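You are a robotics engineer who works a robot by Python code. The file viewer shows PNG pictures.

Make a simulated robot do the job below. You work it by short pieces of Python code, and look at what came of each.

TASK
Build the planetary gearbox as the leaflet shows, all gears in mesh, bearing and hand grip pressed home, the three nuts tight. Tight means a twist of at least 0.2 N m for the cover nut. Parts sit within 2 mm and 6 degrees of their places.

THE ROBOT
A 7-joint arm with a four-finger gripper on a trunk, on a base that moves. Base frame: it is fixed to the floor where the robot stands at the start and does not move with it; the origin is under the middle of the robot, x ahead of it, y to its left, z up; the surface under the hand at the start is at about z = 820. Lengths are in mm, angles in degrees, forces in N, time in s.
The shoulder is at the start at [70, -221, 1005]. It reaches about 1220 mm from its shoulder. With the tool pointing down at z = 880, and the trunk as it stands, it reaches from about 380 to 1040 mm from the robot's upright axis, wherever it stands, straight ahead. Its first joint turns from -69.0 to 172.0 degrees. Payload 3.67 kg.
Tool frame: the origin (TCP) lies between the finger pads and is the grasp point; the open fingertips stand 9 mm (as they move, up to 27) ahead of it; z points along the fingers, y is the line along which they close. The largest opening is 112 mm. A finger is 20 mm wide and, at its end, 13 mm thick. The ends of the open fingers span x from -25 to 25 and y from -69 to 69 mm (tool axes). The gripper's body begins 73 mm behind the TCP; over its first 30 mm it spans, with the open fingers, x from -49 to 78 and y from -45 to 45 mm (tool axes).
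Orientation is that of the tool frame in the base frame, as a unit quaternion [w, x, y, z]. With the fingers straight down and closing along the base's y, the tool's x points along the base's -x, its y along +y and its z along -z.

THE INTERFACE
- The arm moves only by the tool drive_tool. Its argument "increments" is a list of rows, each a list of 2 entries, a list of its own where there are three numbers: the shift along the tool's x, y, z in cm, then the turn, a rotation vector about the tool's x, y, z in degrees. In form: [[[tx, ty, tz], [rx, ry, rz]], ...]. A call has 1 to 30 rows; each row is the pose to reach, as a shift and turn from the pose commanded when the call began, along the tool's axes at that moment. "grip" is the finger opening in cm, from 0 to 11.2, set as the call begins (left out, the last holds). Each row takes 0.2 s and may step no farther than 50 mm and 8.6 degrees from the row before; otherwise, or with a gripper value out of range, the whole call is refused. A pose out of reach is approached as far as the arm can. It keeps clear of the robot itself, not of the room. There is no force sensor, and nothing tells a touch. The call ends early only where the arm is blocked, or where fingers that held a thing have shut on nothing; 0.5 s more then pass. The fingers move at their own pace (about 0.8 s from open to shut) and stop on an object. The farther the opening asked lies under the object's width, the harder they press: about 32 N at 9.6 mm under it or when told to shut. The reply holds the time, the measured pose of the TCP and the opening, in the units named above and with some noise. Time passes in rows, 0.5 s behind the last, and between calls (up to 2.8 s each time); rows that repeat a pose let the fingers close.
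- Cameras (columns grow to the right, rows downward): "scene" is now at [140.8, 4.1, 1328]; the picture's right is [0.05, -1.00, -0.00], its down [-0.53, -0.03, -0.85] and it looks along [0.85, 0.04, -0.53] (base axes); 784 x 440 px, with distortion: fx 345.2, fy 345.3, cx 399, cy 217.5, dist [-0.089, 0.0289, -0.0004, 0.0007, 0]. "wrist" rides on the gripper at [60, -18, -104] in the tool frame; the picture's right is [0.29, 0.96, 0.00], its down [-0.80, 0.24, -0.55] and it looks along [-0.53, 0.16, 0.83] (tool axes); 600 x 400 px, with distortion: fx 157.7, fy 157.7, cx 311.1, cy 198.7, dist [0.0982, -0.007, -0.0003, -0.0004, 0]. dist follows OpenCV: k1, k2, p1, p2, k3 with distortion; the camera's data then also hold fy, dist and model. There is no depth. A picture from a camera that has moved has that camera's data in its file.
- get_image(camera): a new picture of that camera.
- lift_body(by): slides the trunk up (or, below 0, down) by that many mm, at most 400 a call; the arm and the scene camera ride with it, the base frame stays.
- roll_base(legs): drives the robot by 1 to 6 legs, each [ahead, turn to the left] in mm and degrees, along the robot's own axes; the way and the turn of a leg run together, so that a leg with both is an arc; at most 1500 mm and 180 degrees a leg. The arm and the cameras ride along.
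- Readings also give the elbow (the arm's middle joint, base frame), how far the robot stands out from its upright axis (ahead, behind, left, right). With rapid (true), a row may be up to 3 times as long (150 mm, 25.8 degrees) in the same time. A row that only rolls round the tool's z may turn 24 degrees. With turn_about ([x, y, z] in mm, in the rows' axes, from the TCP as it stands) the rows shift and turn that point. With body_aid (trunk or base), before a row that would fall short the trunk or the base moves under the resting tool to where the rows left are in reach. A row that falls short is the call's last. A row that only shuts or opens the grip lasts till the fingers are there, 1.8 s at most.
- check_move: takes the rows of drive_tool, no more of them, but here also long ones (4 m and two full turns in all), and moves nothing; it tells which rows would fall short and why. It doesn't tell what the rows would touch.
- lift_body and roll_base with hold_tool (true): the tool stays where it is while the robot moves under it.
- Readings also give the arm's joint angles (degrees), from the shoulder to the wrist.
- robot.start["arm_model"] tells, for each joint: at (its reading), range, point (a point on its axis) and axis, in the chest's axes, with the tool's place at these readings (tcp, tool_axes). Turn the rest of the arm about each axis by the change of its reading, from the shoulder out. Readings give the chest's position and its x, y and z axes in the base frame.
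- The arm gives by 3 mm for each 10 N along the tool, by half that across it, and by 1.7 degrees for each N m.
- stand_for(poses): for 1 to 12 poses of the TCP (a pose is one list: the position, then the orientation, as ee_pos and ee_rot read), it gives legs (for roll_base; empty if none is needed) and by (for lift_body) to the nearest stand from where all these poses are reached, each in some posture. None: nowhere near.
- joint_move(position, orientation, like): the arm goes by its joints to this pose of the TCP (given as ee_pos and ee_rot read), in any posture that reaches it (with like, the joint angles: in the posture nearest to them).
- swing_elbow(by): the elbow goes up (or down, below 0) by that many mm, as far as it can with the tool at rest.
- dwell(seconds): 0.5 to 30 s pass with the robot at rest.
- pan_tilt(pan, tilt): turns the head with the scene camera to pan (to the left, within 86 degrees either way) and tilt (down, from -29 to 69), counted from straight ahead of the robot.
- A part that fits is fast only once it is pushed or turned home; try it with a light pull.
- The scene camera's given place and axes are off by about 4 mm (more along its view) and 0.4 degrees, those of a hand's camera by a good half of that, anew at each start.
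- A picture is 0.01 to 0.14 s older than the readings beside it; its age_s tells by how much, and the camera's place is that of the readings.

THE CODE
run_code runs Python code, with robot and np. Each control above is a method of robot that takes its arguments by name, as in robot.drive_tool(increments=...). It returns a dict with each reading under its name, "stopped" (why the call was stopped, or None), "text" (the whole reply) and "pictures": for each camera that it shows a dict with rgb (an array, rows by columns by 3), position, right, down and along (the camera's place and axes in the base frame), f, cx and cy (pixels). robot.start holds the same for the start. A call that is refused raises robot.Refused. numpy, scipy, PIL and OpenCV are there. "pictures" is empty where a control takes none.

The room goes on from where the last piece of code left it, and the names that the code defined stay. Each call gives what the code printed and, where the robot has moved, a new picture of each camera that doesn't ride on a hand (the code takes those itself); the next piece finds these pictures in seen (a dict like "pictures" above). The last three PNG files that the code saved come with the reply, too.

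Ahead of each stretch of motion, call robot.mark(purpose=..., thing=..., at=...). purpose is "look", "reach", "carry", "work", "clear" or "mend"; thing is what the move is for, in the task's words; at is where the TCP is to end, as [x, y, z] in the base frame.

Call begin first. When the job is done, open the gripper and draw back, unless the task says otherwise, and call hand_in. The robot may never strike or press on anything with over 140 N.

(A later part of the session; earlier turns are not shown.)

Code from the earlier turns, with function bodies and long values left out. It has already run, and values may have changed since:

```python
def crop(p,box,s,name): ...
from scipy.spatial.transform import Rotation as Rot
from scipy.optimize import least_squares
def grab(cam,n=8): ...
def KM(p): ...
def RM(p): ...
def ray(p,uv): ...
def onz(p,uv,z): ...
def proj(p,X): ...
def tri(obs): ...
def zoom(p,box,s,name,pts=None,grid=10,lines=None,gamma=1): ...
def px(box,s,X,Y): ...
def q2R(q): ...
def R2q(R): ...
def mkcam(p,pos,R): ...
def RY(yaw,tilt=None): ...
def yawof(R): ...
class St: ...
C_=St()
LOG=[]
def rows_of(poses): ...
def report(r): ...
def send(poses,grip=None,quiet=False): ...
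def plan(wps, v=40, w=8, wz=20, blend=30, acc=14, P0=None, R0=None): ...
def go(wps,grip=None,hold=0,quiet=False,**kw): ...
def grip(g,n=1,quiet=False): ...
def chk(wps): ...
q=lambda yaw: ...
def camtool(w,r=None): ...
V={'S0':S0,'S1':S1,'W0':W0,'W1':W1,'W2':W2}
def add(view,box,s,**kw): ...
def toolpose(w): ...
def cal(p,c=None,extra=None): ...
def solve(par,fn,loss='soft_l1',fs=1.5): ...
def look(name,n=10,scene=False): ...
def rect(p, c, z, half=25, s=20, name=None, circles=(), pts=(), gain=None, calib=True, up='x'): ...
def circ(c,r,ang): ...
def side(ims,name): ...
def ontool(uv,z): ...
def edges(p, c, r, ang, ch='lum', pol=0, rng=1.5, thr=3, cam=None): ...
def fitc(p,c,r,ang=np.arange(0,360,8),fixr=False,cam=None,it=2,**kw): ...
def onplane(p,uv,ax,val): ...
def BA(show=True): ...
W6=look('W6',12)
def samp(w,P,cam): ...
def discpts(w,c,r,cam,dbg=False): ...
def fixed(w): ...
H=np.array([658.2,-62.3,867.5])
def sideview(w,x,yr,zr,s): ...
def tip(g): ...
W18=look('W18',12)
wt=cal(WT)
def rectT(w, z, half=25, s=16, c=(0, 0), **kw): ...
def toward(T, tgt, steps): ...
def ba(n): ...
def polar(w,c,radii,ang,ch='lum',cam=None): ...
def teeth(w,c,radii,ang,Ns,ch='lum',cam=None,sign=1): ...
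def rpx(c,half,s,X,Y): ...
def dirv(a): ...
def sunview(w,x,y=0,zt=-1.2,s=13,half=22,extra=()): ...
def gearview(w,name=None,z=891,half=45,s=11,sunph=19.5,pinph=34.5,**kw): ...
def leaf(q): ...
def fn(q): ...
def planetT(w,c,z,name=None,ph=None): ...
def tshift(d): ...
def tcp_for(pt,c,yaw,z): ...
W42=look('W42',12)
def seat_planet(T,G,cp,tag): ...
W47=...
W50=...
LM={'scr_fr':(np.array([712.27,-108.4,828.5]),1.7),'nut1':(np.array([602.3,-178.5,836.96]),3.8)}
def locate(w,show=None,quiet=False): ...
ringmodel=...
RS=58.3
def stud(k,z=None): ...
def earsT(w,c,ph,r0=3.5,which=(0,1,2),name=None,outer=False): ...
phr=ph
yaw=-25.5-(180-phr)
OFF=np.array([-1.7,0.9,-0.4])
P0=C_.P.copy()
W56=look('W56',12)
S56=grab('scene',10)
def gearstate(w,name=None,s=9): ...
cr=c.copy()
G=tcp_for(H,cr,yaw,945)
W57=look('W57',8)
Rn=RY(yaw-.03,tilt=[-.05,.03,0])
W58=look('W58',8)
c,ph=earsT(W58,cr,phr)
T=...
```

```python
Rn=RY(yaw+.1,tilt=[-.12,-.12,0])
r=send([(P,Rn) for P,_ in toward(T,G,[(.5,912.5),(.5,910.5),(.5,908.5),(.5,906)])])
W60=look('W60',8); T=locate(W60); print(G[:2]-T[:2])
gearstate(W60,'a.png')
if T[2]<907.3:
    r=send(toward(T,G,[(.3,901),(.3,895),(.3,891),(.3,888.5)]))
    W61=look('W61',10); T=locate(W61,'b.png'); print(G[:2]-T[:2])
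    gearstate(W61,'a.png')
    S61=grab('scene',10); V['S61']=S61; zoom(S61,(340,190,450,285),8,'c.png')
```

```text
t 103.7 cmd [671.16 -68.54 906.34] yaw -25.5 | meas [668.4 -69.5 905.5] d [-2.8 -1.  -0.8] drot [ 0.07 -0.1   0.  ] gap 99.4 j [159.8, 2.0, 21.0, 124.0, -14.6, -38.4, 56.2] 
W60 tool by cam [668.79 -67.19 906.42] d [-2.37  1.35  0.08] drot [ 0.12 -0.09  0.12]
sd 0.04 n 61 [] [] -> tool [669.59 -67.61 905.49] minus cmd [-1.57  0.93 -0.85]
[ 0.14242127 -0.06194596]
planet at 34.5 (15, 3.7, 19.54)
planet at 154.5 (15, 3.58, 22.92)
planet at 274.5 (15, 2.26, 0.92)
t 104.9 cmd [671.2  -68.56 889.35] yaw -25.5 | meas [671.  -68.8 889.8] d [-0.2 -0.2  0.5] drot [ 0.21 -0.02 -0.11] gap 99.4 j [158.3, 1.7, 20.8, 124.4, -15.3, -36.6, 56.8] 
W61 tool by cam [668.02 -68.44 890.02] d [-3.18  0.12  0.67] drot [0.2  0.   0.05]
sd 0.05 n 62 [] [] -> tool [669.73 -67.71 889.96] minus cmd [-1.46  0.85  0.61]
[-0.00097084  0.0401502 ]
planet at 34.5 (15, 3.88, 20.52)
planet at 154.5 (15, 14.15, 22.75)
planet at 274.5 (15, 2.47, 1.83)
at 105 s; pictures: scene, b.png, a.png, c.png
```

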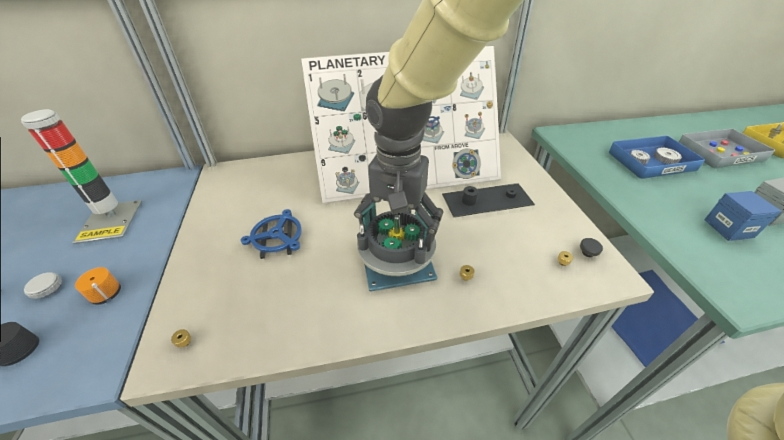

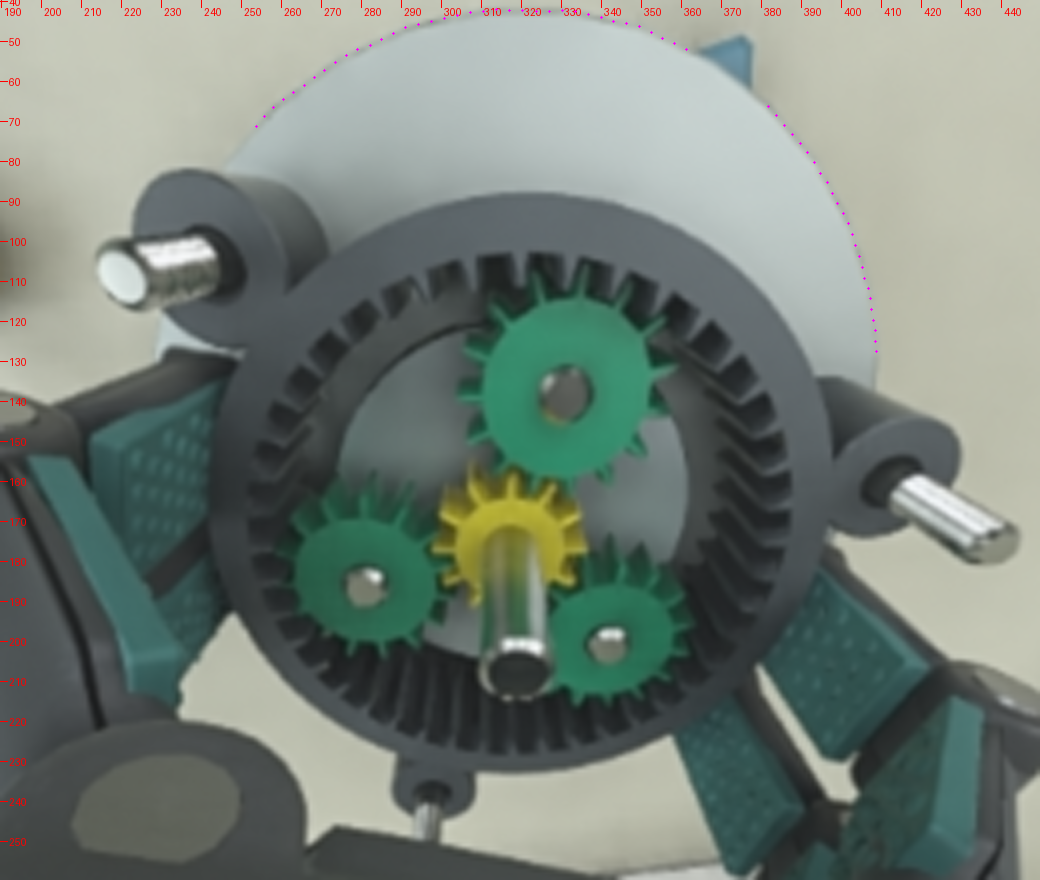

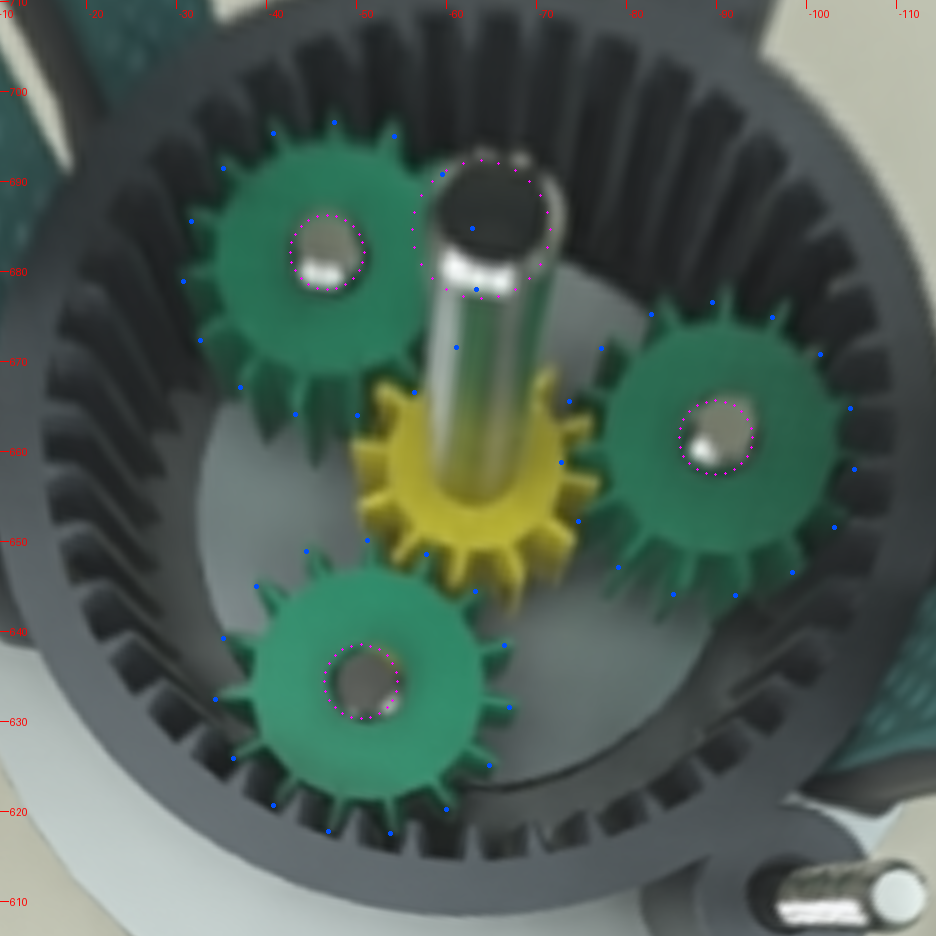

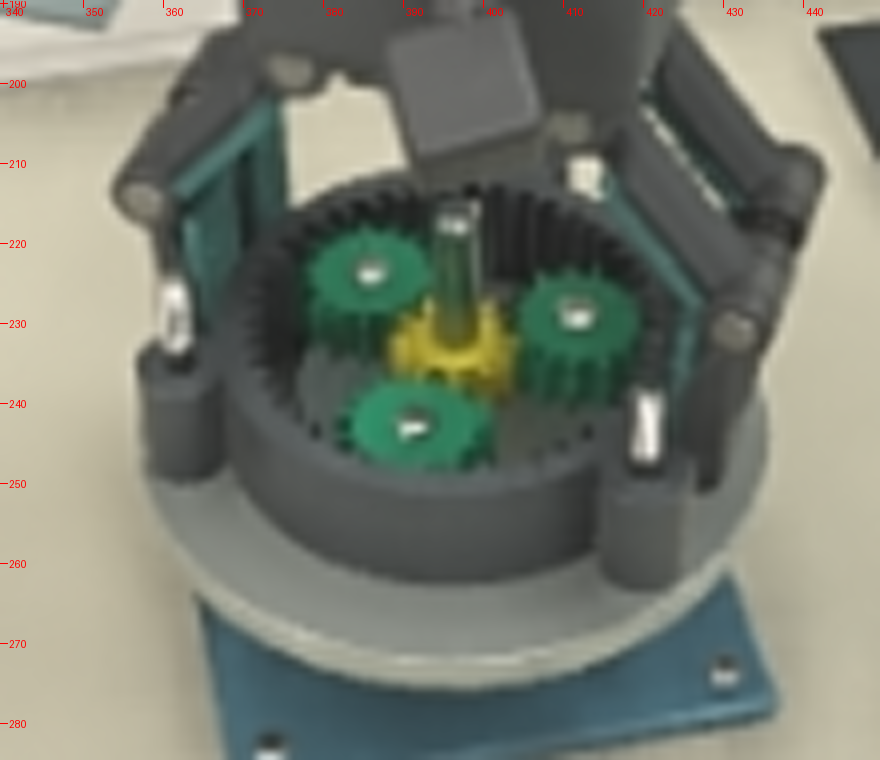

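```python
robot.mark(purpose='clear',thing='ring gear',at=[float(G[0]),float(G[1]),950])
r=grip(112)
cc=np.array([750.2,166.0,833.4]); OFF=np.array([-1.0,0.5,0])
G=cc+12.5*dirv(-15.6); G[2]=862
robot.mark(purpose='reach',thing='cover',at=[float(G[0]),float(G[1]),840])
P0=C_.P.copy()
r=go([((P0[0],P0[1],968),RY(yaw)),((G[0]-4,G[1]-14,950),-15.6),(G-OFF,-15.6)],blend=30,v=45)
W62=look('W62',12); S62=grab('scene',10); V['S62']=S62
c,ph=earsT(W62,[12.5,0,28.6],180,name='a.png')
print(toolpose(W62)[0][2]-c[2])
zoom(S62,(340,190,450,285),8,'c.png')
```

```text
t 105.6 cmd [671.2  -68.56 889.35] yaw -25.5 | meas [669.3 -68.5 889.5] d [-1.9  0.1  0.2] drot [ 0.21 -0.02 -0.11] gap 112.0 j [158.1, 1.6, 20.8, 124.4, -15.3, -36.4, 56.8] 
t 108.4 cmd [763.24 162.14 862.  ] yaw -15.6 | meas [762.2 163.8 863.4] d [-1.   1.7  1.4] drot [-0.13 -0.1  -0.03] gap 112.0 j [144.8, -13.8, 32.3, 98.4, -11.9, -45.4, 58.1] 
W62 tool by cam [762.5  163.13 861.9 ] d [-0.74  1.   -0.1 ] drot [-0.01 -0.1  -0.05]
  hole 0 [-47.48  -1.57  29.25] 2.8 0.67 30
  hole 1 [ 40.62 -51.48  29.25] 4.46 0.29 30
  hole 2 [41.12 49.07 29.25] 3.81 0.13 29
centre [11.55 -1.18 29.25] phase 179.91 res [ 0.61 -0.42 -0.36 -0.14 -0.02  0.49]
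832.6542483789373
at 108 s; pictures: scene, a.png, c.png
```

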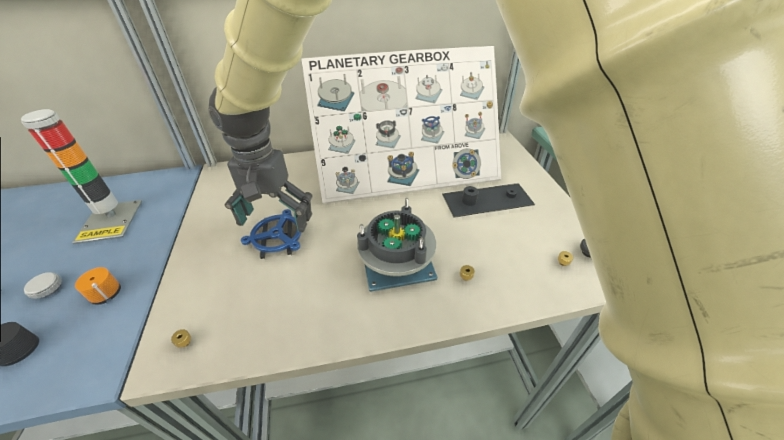

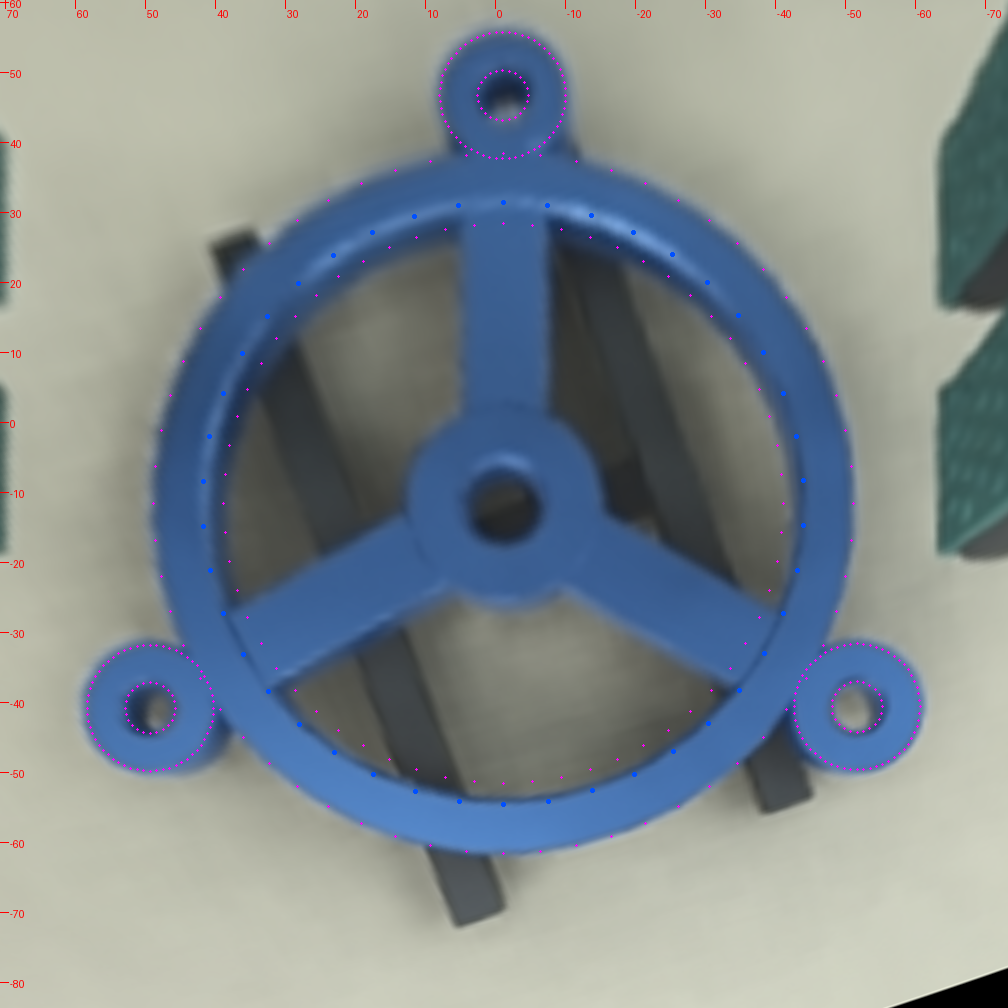

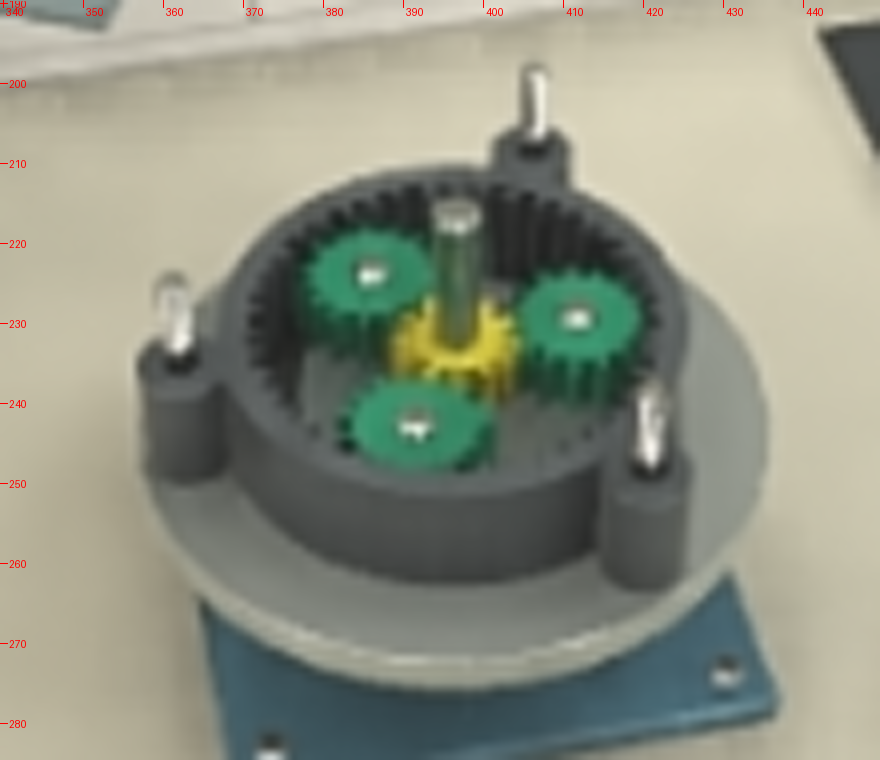

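```python
def coverT(w,c,ph,name=None,th=6.,ch='lum',pol=1,free_th=False):
    x=np.array([*c,ph,th,0.])
    def parts(x):
        out=[(x[:2],50.,np.concatenate([x[3]+120*k+np.arange(18,103,3.) for k in range(3)]))]
        for k in range(3): out.append((circ(x[:3],RS,[x[3]+120*k])[0][:2],9.,x[3]+120*k+np.arange(-110,111,8.)))
        return out
    for it in range(3):
        E=[]
        for j,(cc_,R,ang) in enumerate(parts(x)):
            d=wt['position'][:2]-cc_; top=(d[0]*np.cos(np.radians(ang))+d[1]*np.sin(np.radians(ang)))<R
            for m,b in ((top,0),(~top,1)):
                if not m.any(): continue
                c3=np.r_[cc_,x[2]+b*x[4]]; a=ang[m]
                o=samp(w,circ(c3,R+2.5,a),wt); i=samp(w,circ(c3,R-2.5,a),wt)
                ok=(o.mean(1)-i.mean(1)>18)&(i[:,2]-i[:,0]>25)&(o[:,2]-o[:,0]<15)
                e=edges(w,c3,R,a[ok],ch=ch,pol=pol,rng=2 if it==0 else 1.2,cam=wt)
                if len(e): E.append((j,b,ray(wt,e)))
        def f(x):
            P=parts(x); res=[]
            for j,b,D in E:
                o=wt['position']; X=o+D*((x[2]+b*x[4]-o[2])/D[:,2])[:,None]
                res.append(np.hypot(*(X[:,:2]-P[j][0]).T)-P[j][1]-x[5])
            return np.concatenate(res+[[(x[4]-th)*(.1 if free_th else 10),x[5]*2]])
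        s=least_squares(f,x,loss='soft_l1',f_scale=.2); x=s.x
    print('cover',x.round(2),'sd %.2f n %d'%(np.std(s.fun),len(s.fun)))
    if name: rectT(w,x[2],72,7,c=x[:2],name=name,circles=ringmodel(x[:3],x[3])+[(*x[:3],5.6)])
    return x[:3],x[3]
c,ph=coverT(W62,c,ph,free_th=True)
d=np.array([c[0]-12.8,c[1],c[2]-6.6]); print(d)
r=go([(tshift(d*[1,1,.5]),None),(tshift(d),None)],acc=10)
W63=look('W63',8); c,ph=coverT(W63,[12.8,0,6.6],ph,free_th=True)
if abs(c[1])<2 and c[0]>10 and c[2]<7.8:
    r=grip(93.5,2)
    W64=look('W64',10); c,ph=coverT(W64,[c[0],0,c[2]],ph,'a.png',free_th=True)
```

```text
cover [ 11.33  -1.07  29.55 179.96   7.24   0.39] sd 0.23 n 153
[-1.47077006 -1.06538151 22.95179744]
t 109.5 cmd [764.37 160.72 839.05] yaw -15.6 | meas [764.5 159.8 839.4] d [ 0.1 -0.9  0.4] drot [-0.14 -0.21 -0.03] gap 112.0 j [142.5, -13.6, 32.4, 98.8, -14.4, -43.6, 59.9] 
W63 tool by cam [762.86 160.81 839.62] d [-1.51  0.09  0.57] drot [-0.12 -0.02 -0.07]
cover [ 13.75   0.44   5.8  179.99   7.08   0.35] sd 0.23 n 143
t 110.2 cmd [764.37 160.72 839.05] yaw -15.6 | meas [764.2 160.6 839.3] d [-0.2 -0.1  0.3] drot [-0.03 -0.23 -0.03] gap 99.0 j [142.6, -13.5, 32.4, 98.9, -14.4, -43.4, 59.8] 
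W64 tool by cam [763.15 160.   838.22] d [-1.22 -0.71 -0.83] drot [ 0.07 -0.29 -0.11]
cover [ 1.4010e+01 -5.0000e-02  5.0600e+00  1.8008e+02  7.1000e+00  2.9000e-01] sd 0.20 n 120
at 110 s; pictures: scene, a.png
```

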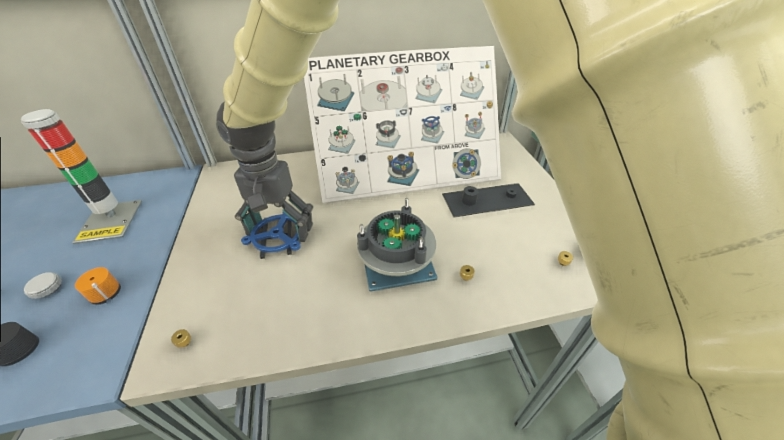

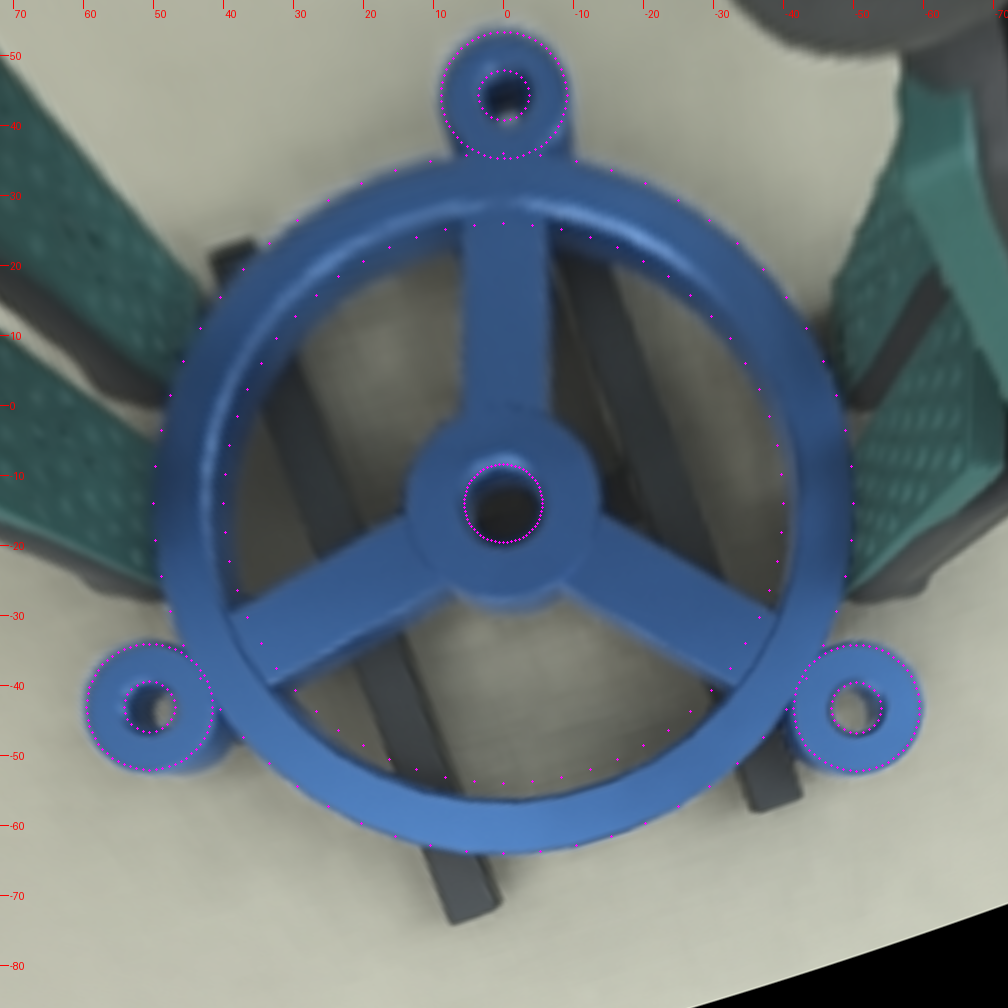

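```python
cr=c.copy(); phr=ph; yaw=-25.5-(180-phr)
OFF=np.array([-1.3,1.0,-0.6])
G=tcp_for(H,cr,yaw,940.5)
robot.mark(purpose='carry',thing='cover',at=[float(G[0]),float(G[1]),911])
P0=C_.P.copy()
r=go([((P0[0]-2,P0[1]-2,900),None),((G[0]-OFF[0]+45,G[1]-OFF[1]+130,962),yaw+4),((G[0]-OFF[0],G[1]-OFF[1],962),yaw),(G-OFF,yaw)],blend=26,v=34,acc=9)
W65=look('W65',12); T=locate(W65,'a.png'); print('want',G)
c,ph=coverT(W65,cr,phr,th=7.1)
S65=grab('scene',10); V['S65']=S65; zoom(S65,(340,170,450,285),8,'c.png')
def totool(w,P): Pt,Rt=toolpose(fixed(w)); return (np.array(P)-Pt)@Rt
rectT(W65,c[2],72,7,c=c[:2],name='b.png',circles=ringmodel(c,ph)+[(*totool(W65,stud(k)),3) for k in range(3)]+[(*totool(W65,[H[0],H[1],925.3]),5)])
```

```text
t 113.6 cmd [672.17 -69.27 941.1 ] yaw -25.4 | meas [671.6 -71.1 941.4] d [-0.6 -1.8  0.3] drot [-0.05 -0.22  0.13] gap 99.0 j [162.0, 4.6, 22.5, 122.6, -16.2, -43.4, 57.5] 
W65 tool by cam [670.51 -70.02 941.53] d [-1.66 -0.75  0.43] drot [-0.21 -0.08  0.25]
sd 0.11 n 65 [] [] -> tool [671.28 -69.34 941.33] minus cmd [-0.89 -0.08  0.23]
want [670.87116196 -68.26830246 940.5       ]
cover [ 1.3980e+01 -4.0000e-02  5.1700e+00  1.8011e+02  7.1000e+00  3.0000e-01] sd 0.22 n 134
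at 114 s; pictures: scene, a.png, c.png, b.png
```

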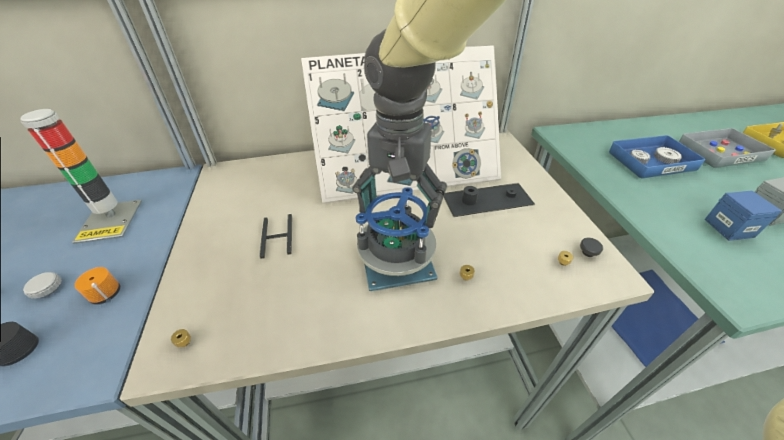

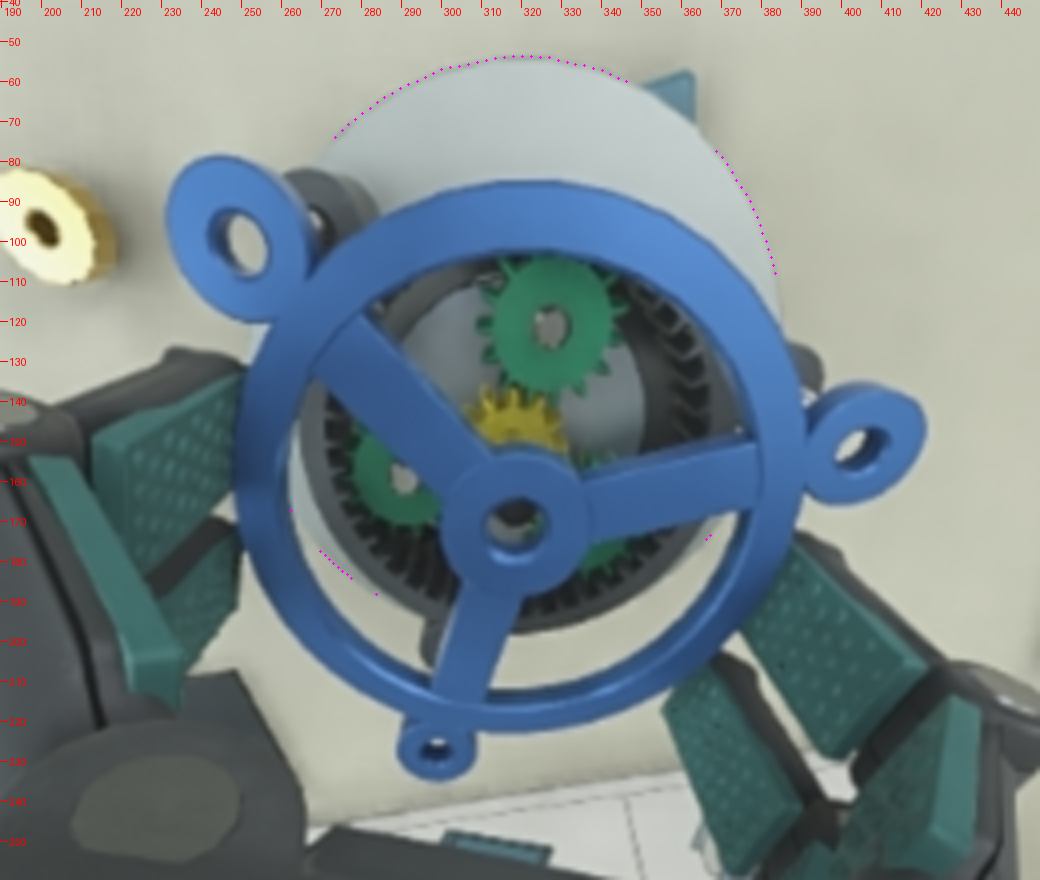

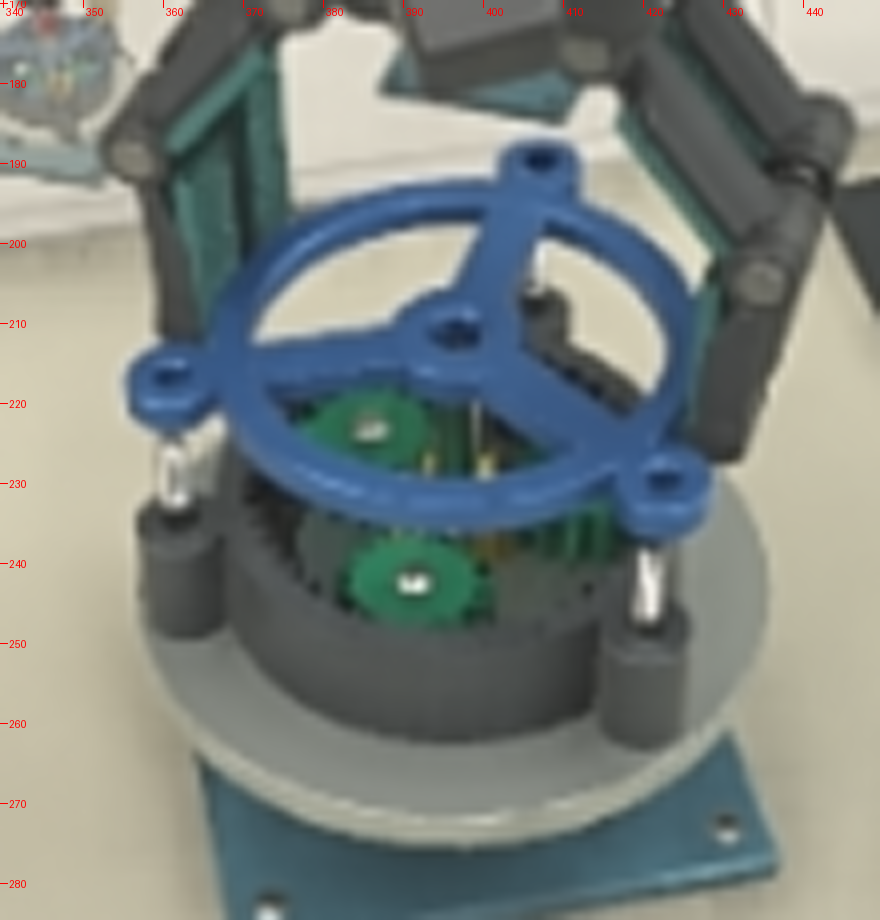

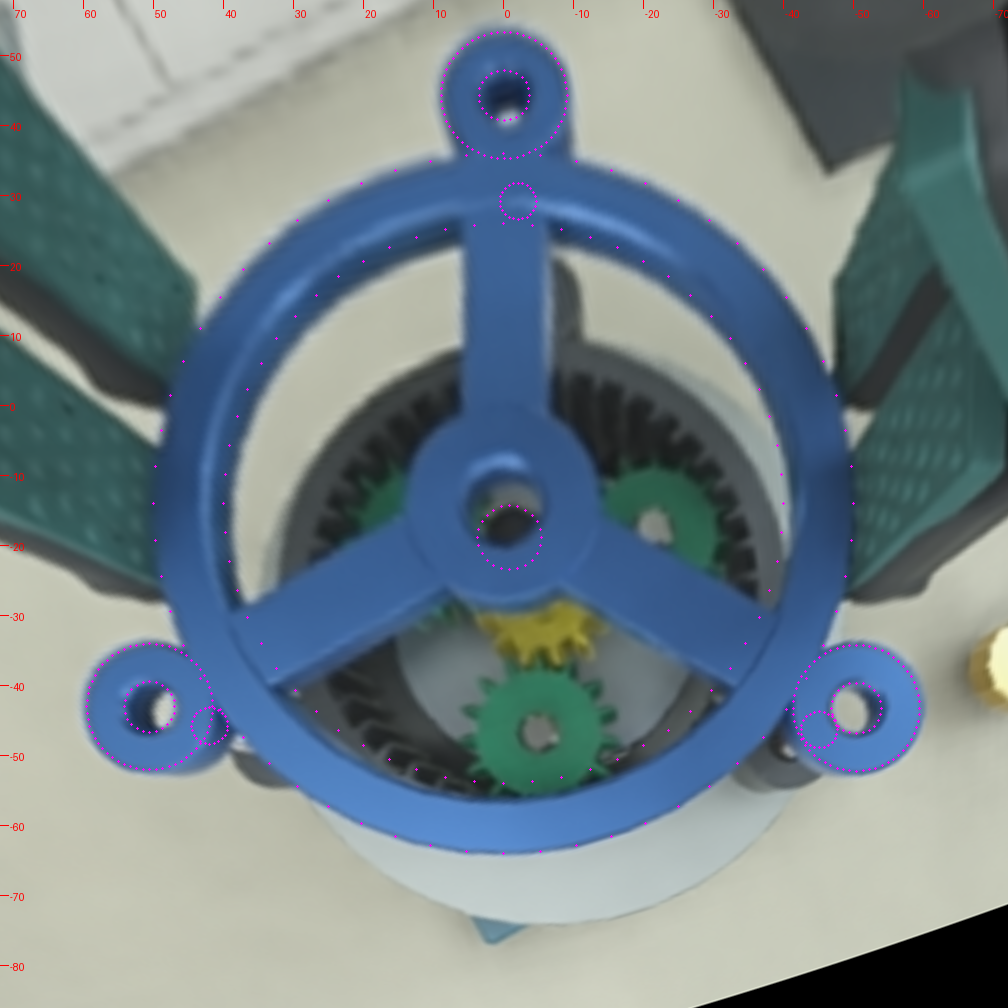

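```python
np.set_printoptions(suppress=True)
r=send(toward(T,G,[(.6,939),(.6,937),(.6,935),(.6,932.6)]))
W66=look('W66',8); T=locate(W66); print(G[:2]-T[:2]); c,ph=coverT(W66,cr,phr,th=7.1)
def covview(w,name): rectT(w,cr[2],72,7,c=cr[:2],name=name,circles=ringmodel(cr,phr)+[(*totool(w,stud(k)),3) for k in range(3)]+[(*totool(w,[H[0],H[1],925.3]),5)])
covview(W66,'a.png')
```

```text
t 114.8 cmd [671.93 -68.62 932.37] yaw -25.4 | meas [669.4 -68.5 932.6] d [-2.5  0.1  0.2] drot [-0.05 -0.22  0.13] gap 99.0 j [161.3, 4.1, 22.3, 122.9, -16.3, -42.2, 57.6] 
W66 tool by cam [670.29 -68.1  932.76] d [-1.63  0.52  0.38] drot [-0.1  -0.13  0.25]
sd 0.06 n 58 [] [] -> tool [670.95 -67.8  931.66] minus cmd [-0.97  0.82 -0.71]
[-0.0816499  -0.46707222]
cover [ 13.99  -0.09   5.13 180.09   7.1    0.28] sd 0.25 n 139
at 115 s; pictures: scene, a.png
```

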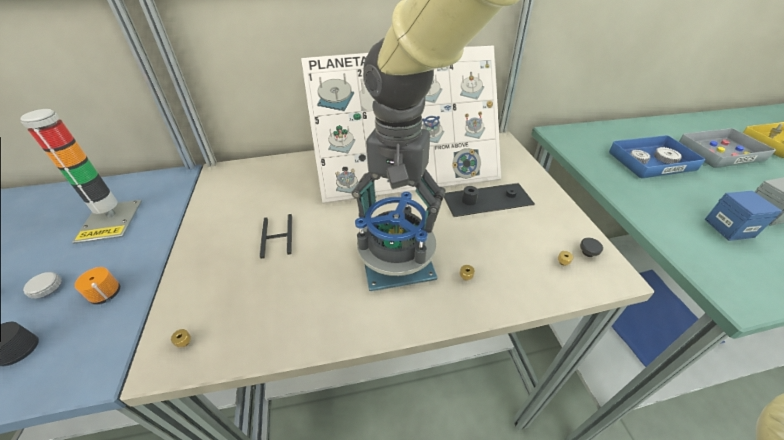

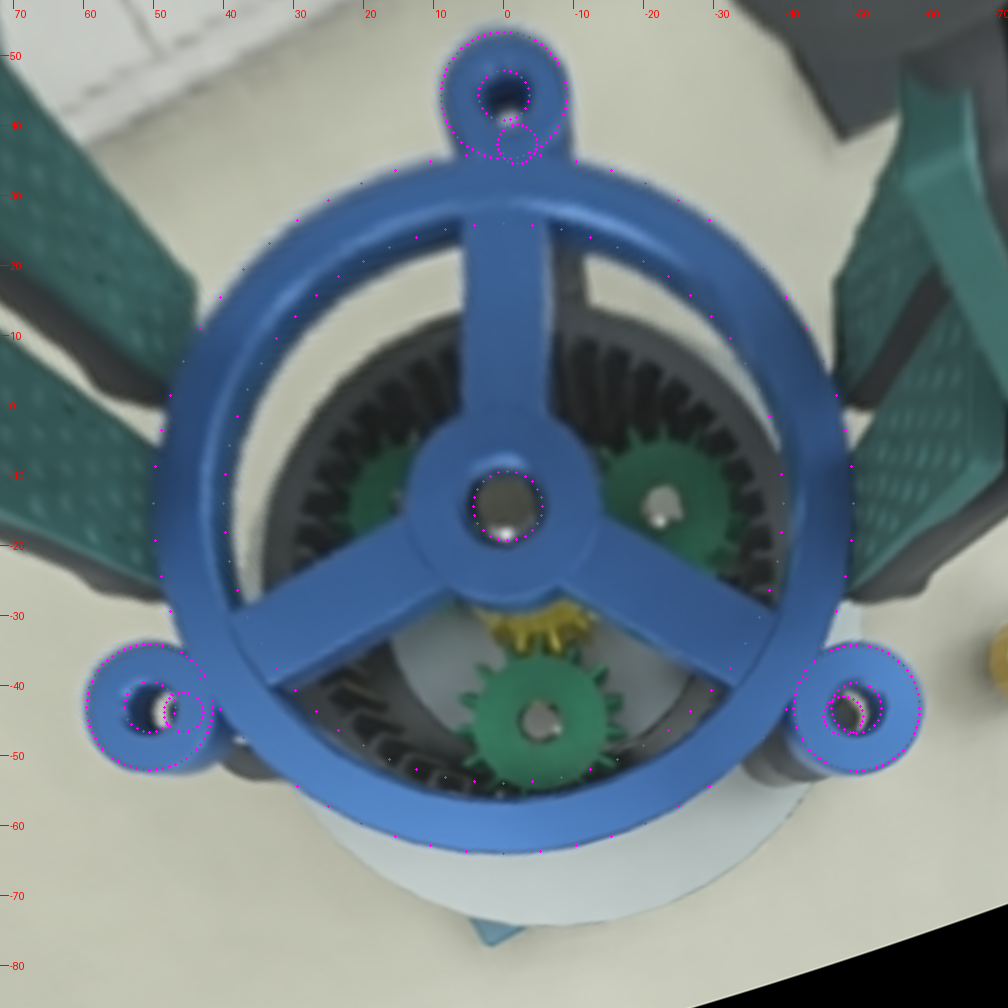

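```python
Rn=RY(yaw-.1)
r=send([(P,Rn) for P,_ in toward(T,G,[(.7,931),(.7,929.3),(.7,927),(.7,924)])])
W67=look('W67',8); T=locate(W67); print(G[:2]-T[:2]); c,ph=coverT(W67,cr,phr,th=7.1); covview(W67,'a.png')
if T[2]<925.3 and np.linalg.norm(c-cr)<.6:
    r=send(toward(T,G,[(.5,919),(.5,914),(.5,911.5)]))
    W68=look('W68',8); T=locate(W68); print(G[:2]-T[:2]); covview(W68,'a.png')
```

```text
t 116.0 cmd [671.87 -68.95 924.71] yaw -25.5 | meas [671.1 -69.9 923.7] d [-0.8 -1.  -1. ] drot [-0.05 -0.22  0.23] gap 99.0 j [160.7, 3.8, 22.1, 123.2, -16.4, -41.1, 57.6] 
W67 tool by cam [671.08 -68.15 923.64] d [-0.79  0.8  -1.07] drot [-0.05 -0.12  0.32]
sd 0.05 n 59 [] [] -> tool [670.89 -68.41 923.64] minus cmd [-0.98  0.54 -1.07]
[-0.02055908  0.14170894]
cover [ 13.98  -0.09   5.13 180.07   7.1    0.27] sd 0.23 n 136
t 116.9 cmd [671.86 -68.88 912.57] yaw -25.5 | meas [671.8 -68.6 911.7] d [-0.1  0.3 -0.9] drot [-0.16 -0.2   0.09] gap 99.0 j [159.6, 3.8, 22.2, 123.6, -17.4, -39.8, 58.7] 
W68 tool by cam [671.07 -69.14 911.4 ] d [-0.79 -0.26 -1.16] drot [-0.12 -0.08  0.18]
sd 0.04 n 57 [] [] -> tool [670.53 -67.86 911.89] minus cmd [-1.33  1.01 -0.68]
[ 0.34275489 -0.40399096]
at 117 s; pictures: scene, a.png
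```

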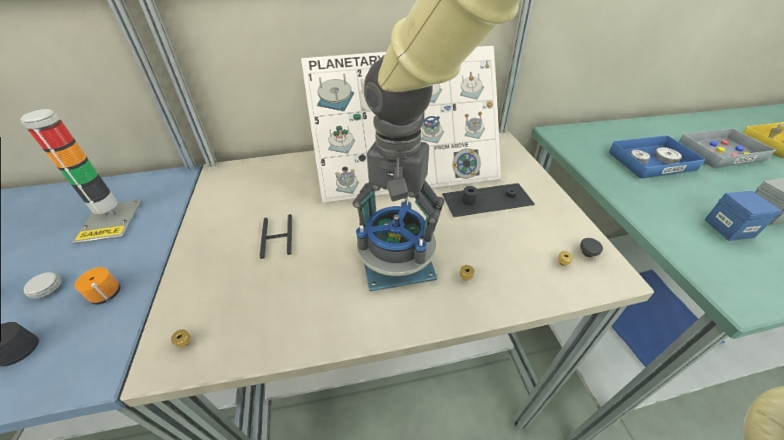

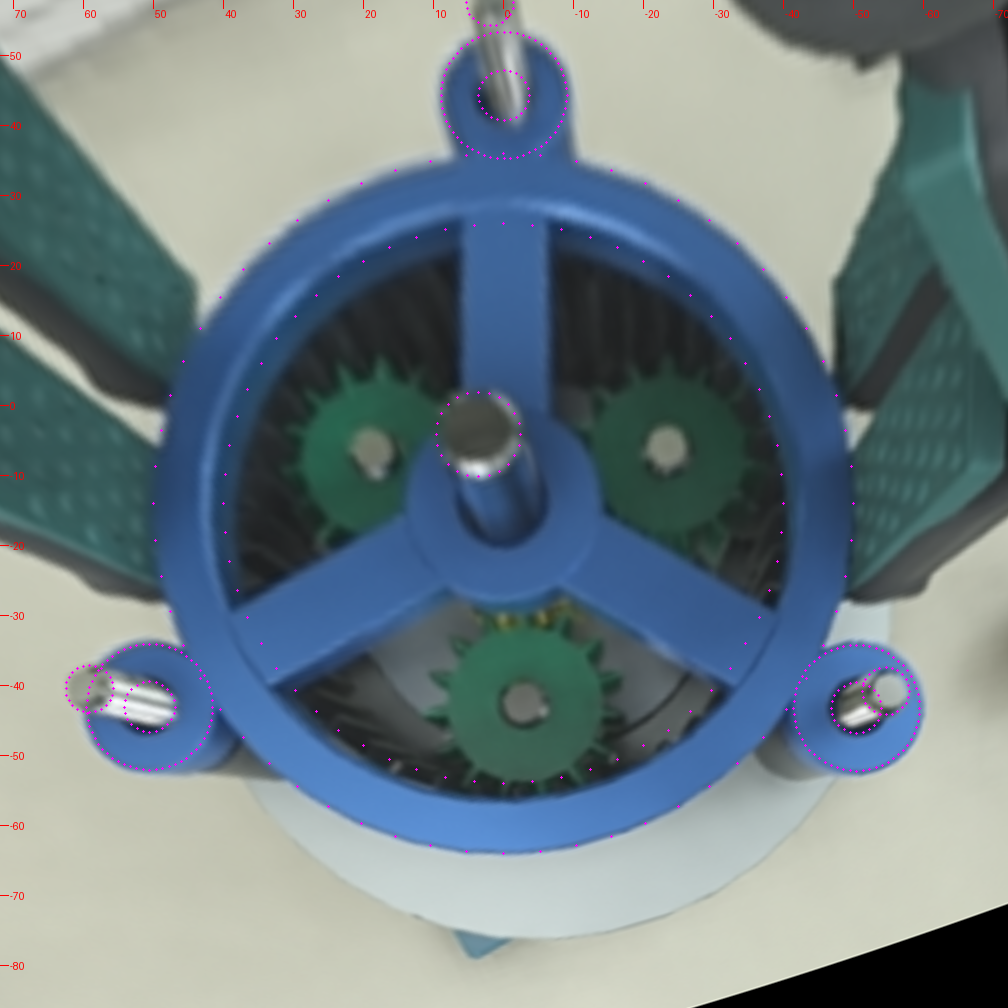

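```python
robot.mark(purpose='clear',thing='cover',at=[float(G[0]),float(G[1]),960])
r=grip(109)
W69=look('W69',10); T=locate(W69)
c,ph=coverT(W69,cr+[0,0,4.3],phr,'a.png',th=7.1); print('cover top',T[2]-c[2])
print(r['text'])
for l in LOG[-60::4]: print(l[0].round(0),round(yawof(l[1])),l[2]['joint angles'],l[2].get("joints allow a turn about the tool's z of"))
n1=LM['nut1'][0]
side([rect(W6,n1,837,22,9,None,circles=[(*n1,12.3),(n1[0],n1[1],826,12.3),(n1[0],n1[1],818,7)]),rect(fixed(W50),n1,837,22,9,None,circles=[(*n1,12.3)]),zoom(W47,(515,302,555,338),11,None)],'b.png')
side([zoom(W18,(0,320,70,390),7,None),zoom(W42,(500,225,600,400),4,None)],'c.png')
```

```text
t 117.5 cmd [671.86 -68.88 912.57] yaw -25.5 | meas [671.9 -68.8 911.5] d [ 0.   0.1 -1.1] drot [-0.05 -0.22  0.23] gap 108.4 j [159.6, 3.8, 22.2, 123.6, -17.4, -39.8, 58.7] 
W69 tool by cam [671.18 -69.37 911.3 ] d [-0.68 -0.49 -1.26] drot [-0.1  -0.08  0.2 ]
sd 0.15 n 62 [] [] -> tool [670.91 -68.5  913.52] minus cmd [-0.95  0.38  0.95]
cover [ 14.03   0.34   8.83 180.3    7.1    0.35] sd 0.20 n 142
cover top 904.691887839261
t: 117.5
ee_pos: [671.9, -68.8, 911.5]
ee_rot: [0.002, 0.219, 0.976, 0.0]
finger_gap: 108.4
joint angles: [159.6, 3.8, 22.2, 123.6, -17.4, -39.8, 58.7]
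elbow: [384.0, -241.4, 1479.9]
joints allow a turn about the tool's z of: [80.0, -280.0]
trunk travel left (down, up): [-453.0, 387.0]
robot x, y, heading: [99.5, -3.0, 0.2]
stands out: [640.0, 280.0, 300.0, 322.0]
chest position: [101.8, -1.0, 1005.1]
chest axes: [[1.0, 0.0001, -0.0001], [-0.0001, 1.0, 0.0003], [0.0001, -0.0003, 1.0]]
head pan, tilt: [-8.0, 42.1]
[ 806. -243.  912.] 24 [152.5, 7.7, 3.8, 107.9, -12.1, -45.6, -15.7] [100.0, -200.0]
[660. -63. 922.] 4 [165.4, -7.8, 15.7, 124.7, 5.4, -39.1, 8.5] [20.0, -240.0]
[660. -63. 895.] 4 [162.8, -8.3, 15.5, 125.2, 5.4, -36.2, 8.4] [30.0, -240.0]
[ 828. -336.  880.] 19 [148.9, 12.9, -2.0, 104.1, -13.9, -44.8, -17.4] [140.0, -190.0]
[677. -62. 924.] 5 [164.0, -8.0, 15.1, 122.2, 5.1, -40.6, 8.2] [20.0, -240.0]
[787.  -8. 850.] -21 [148.6, -12.6, 14.5, 106.9, 4.4, -39.7, 36.6] [0.0, -260.0]
[623. -44. 908.] -32 [165.4, -4.6, 21.3, 128.6, -1.6, -36.2, 54.6] [30.0, -290.0]
[ 943. -397.  849.] 1 [135.4, 24.8, 10.0, 84.0, -30.5, -55.3, 6.9] [220.0, -200.0]
[693. -38. 907.] 40 [152.5, 10.3, 31.0, 119.7, -31.6, -45.2, 7.6] [120.0, -210.0]
[1019. -404.  850.] 82 [122.9, 31.6, 30.3, 68.0, -45.9, -68.7, -69.5] [290.0, -110.0]
[ 661. -107.  910.] 88 [151.1, 25.3, 34.4, 126.3, -47.8, -51.6, -30.4] [190.0, -160.0]
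[944. 223. 840.] 8 [123.6, -16.3, 31.9, 62.7, -20.2, -62.6, 33.1] [20.0, -220.0]
[671. -69. 915.] -26 [160.4, 2.5, 21.2, 123.6, -14.2, -39.9, 56.3] [80.0, -280.0]
[763. 162. 862.] -16 [144.8, -13.8, 32.3, 98.4, -11.9, -45.4, 58.1] [0.0, -270.0]
[672. -69. 932.] -25 [161.3, 4.1, 22.3, 122.9, -16.3, -42.2, 57.6] [80.0, -270.0]
at 118 s; pictures: scene, a.png, b.png, c.png
```

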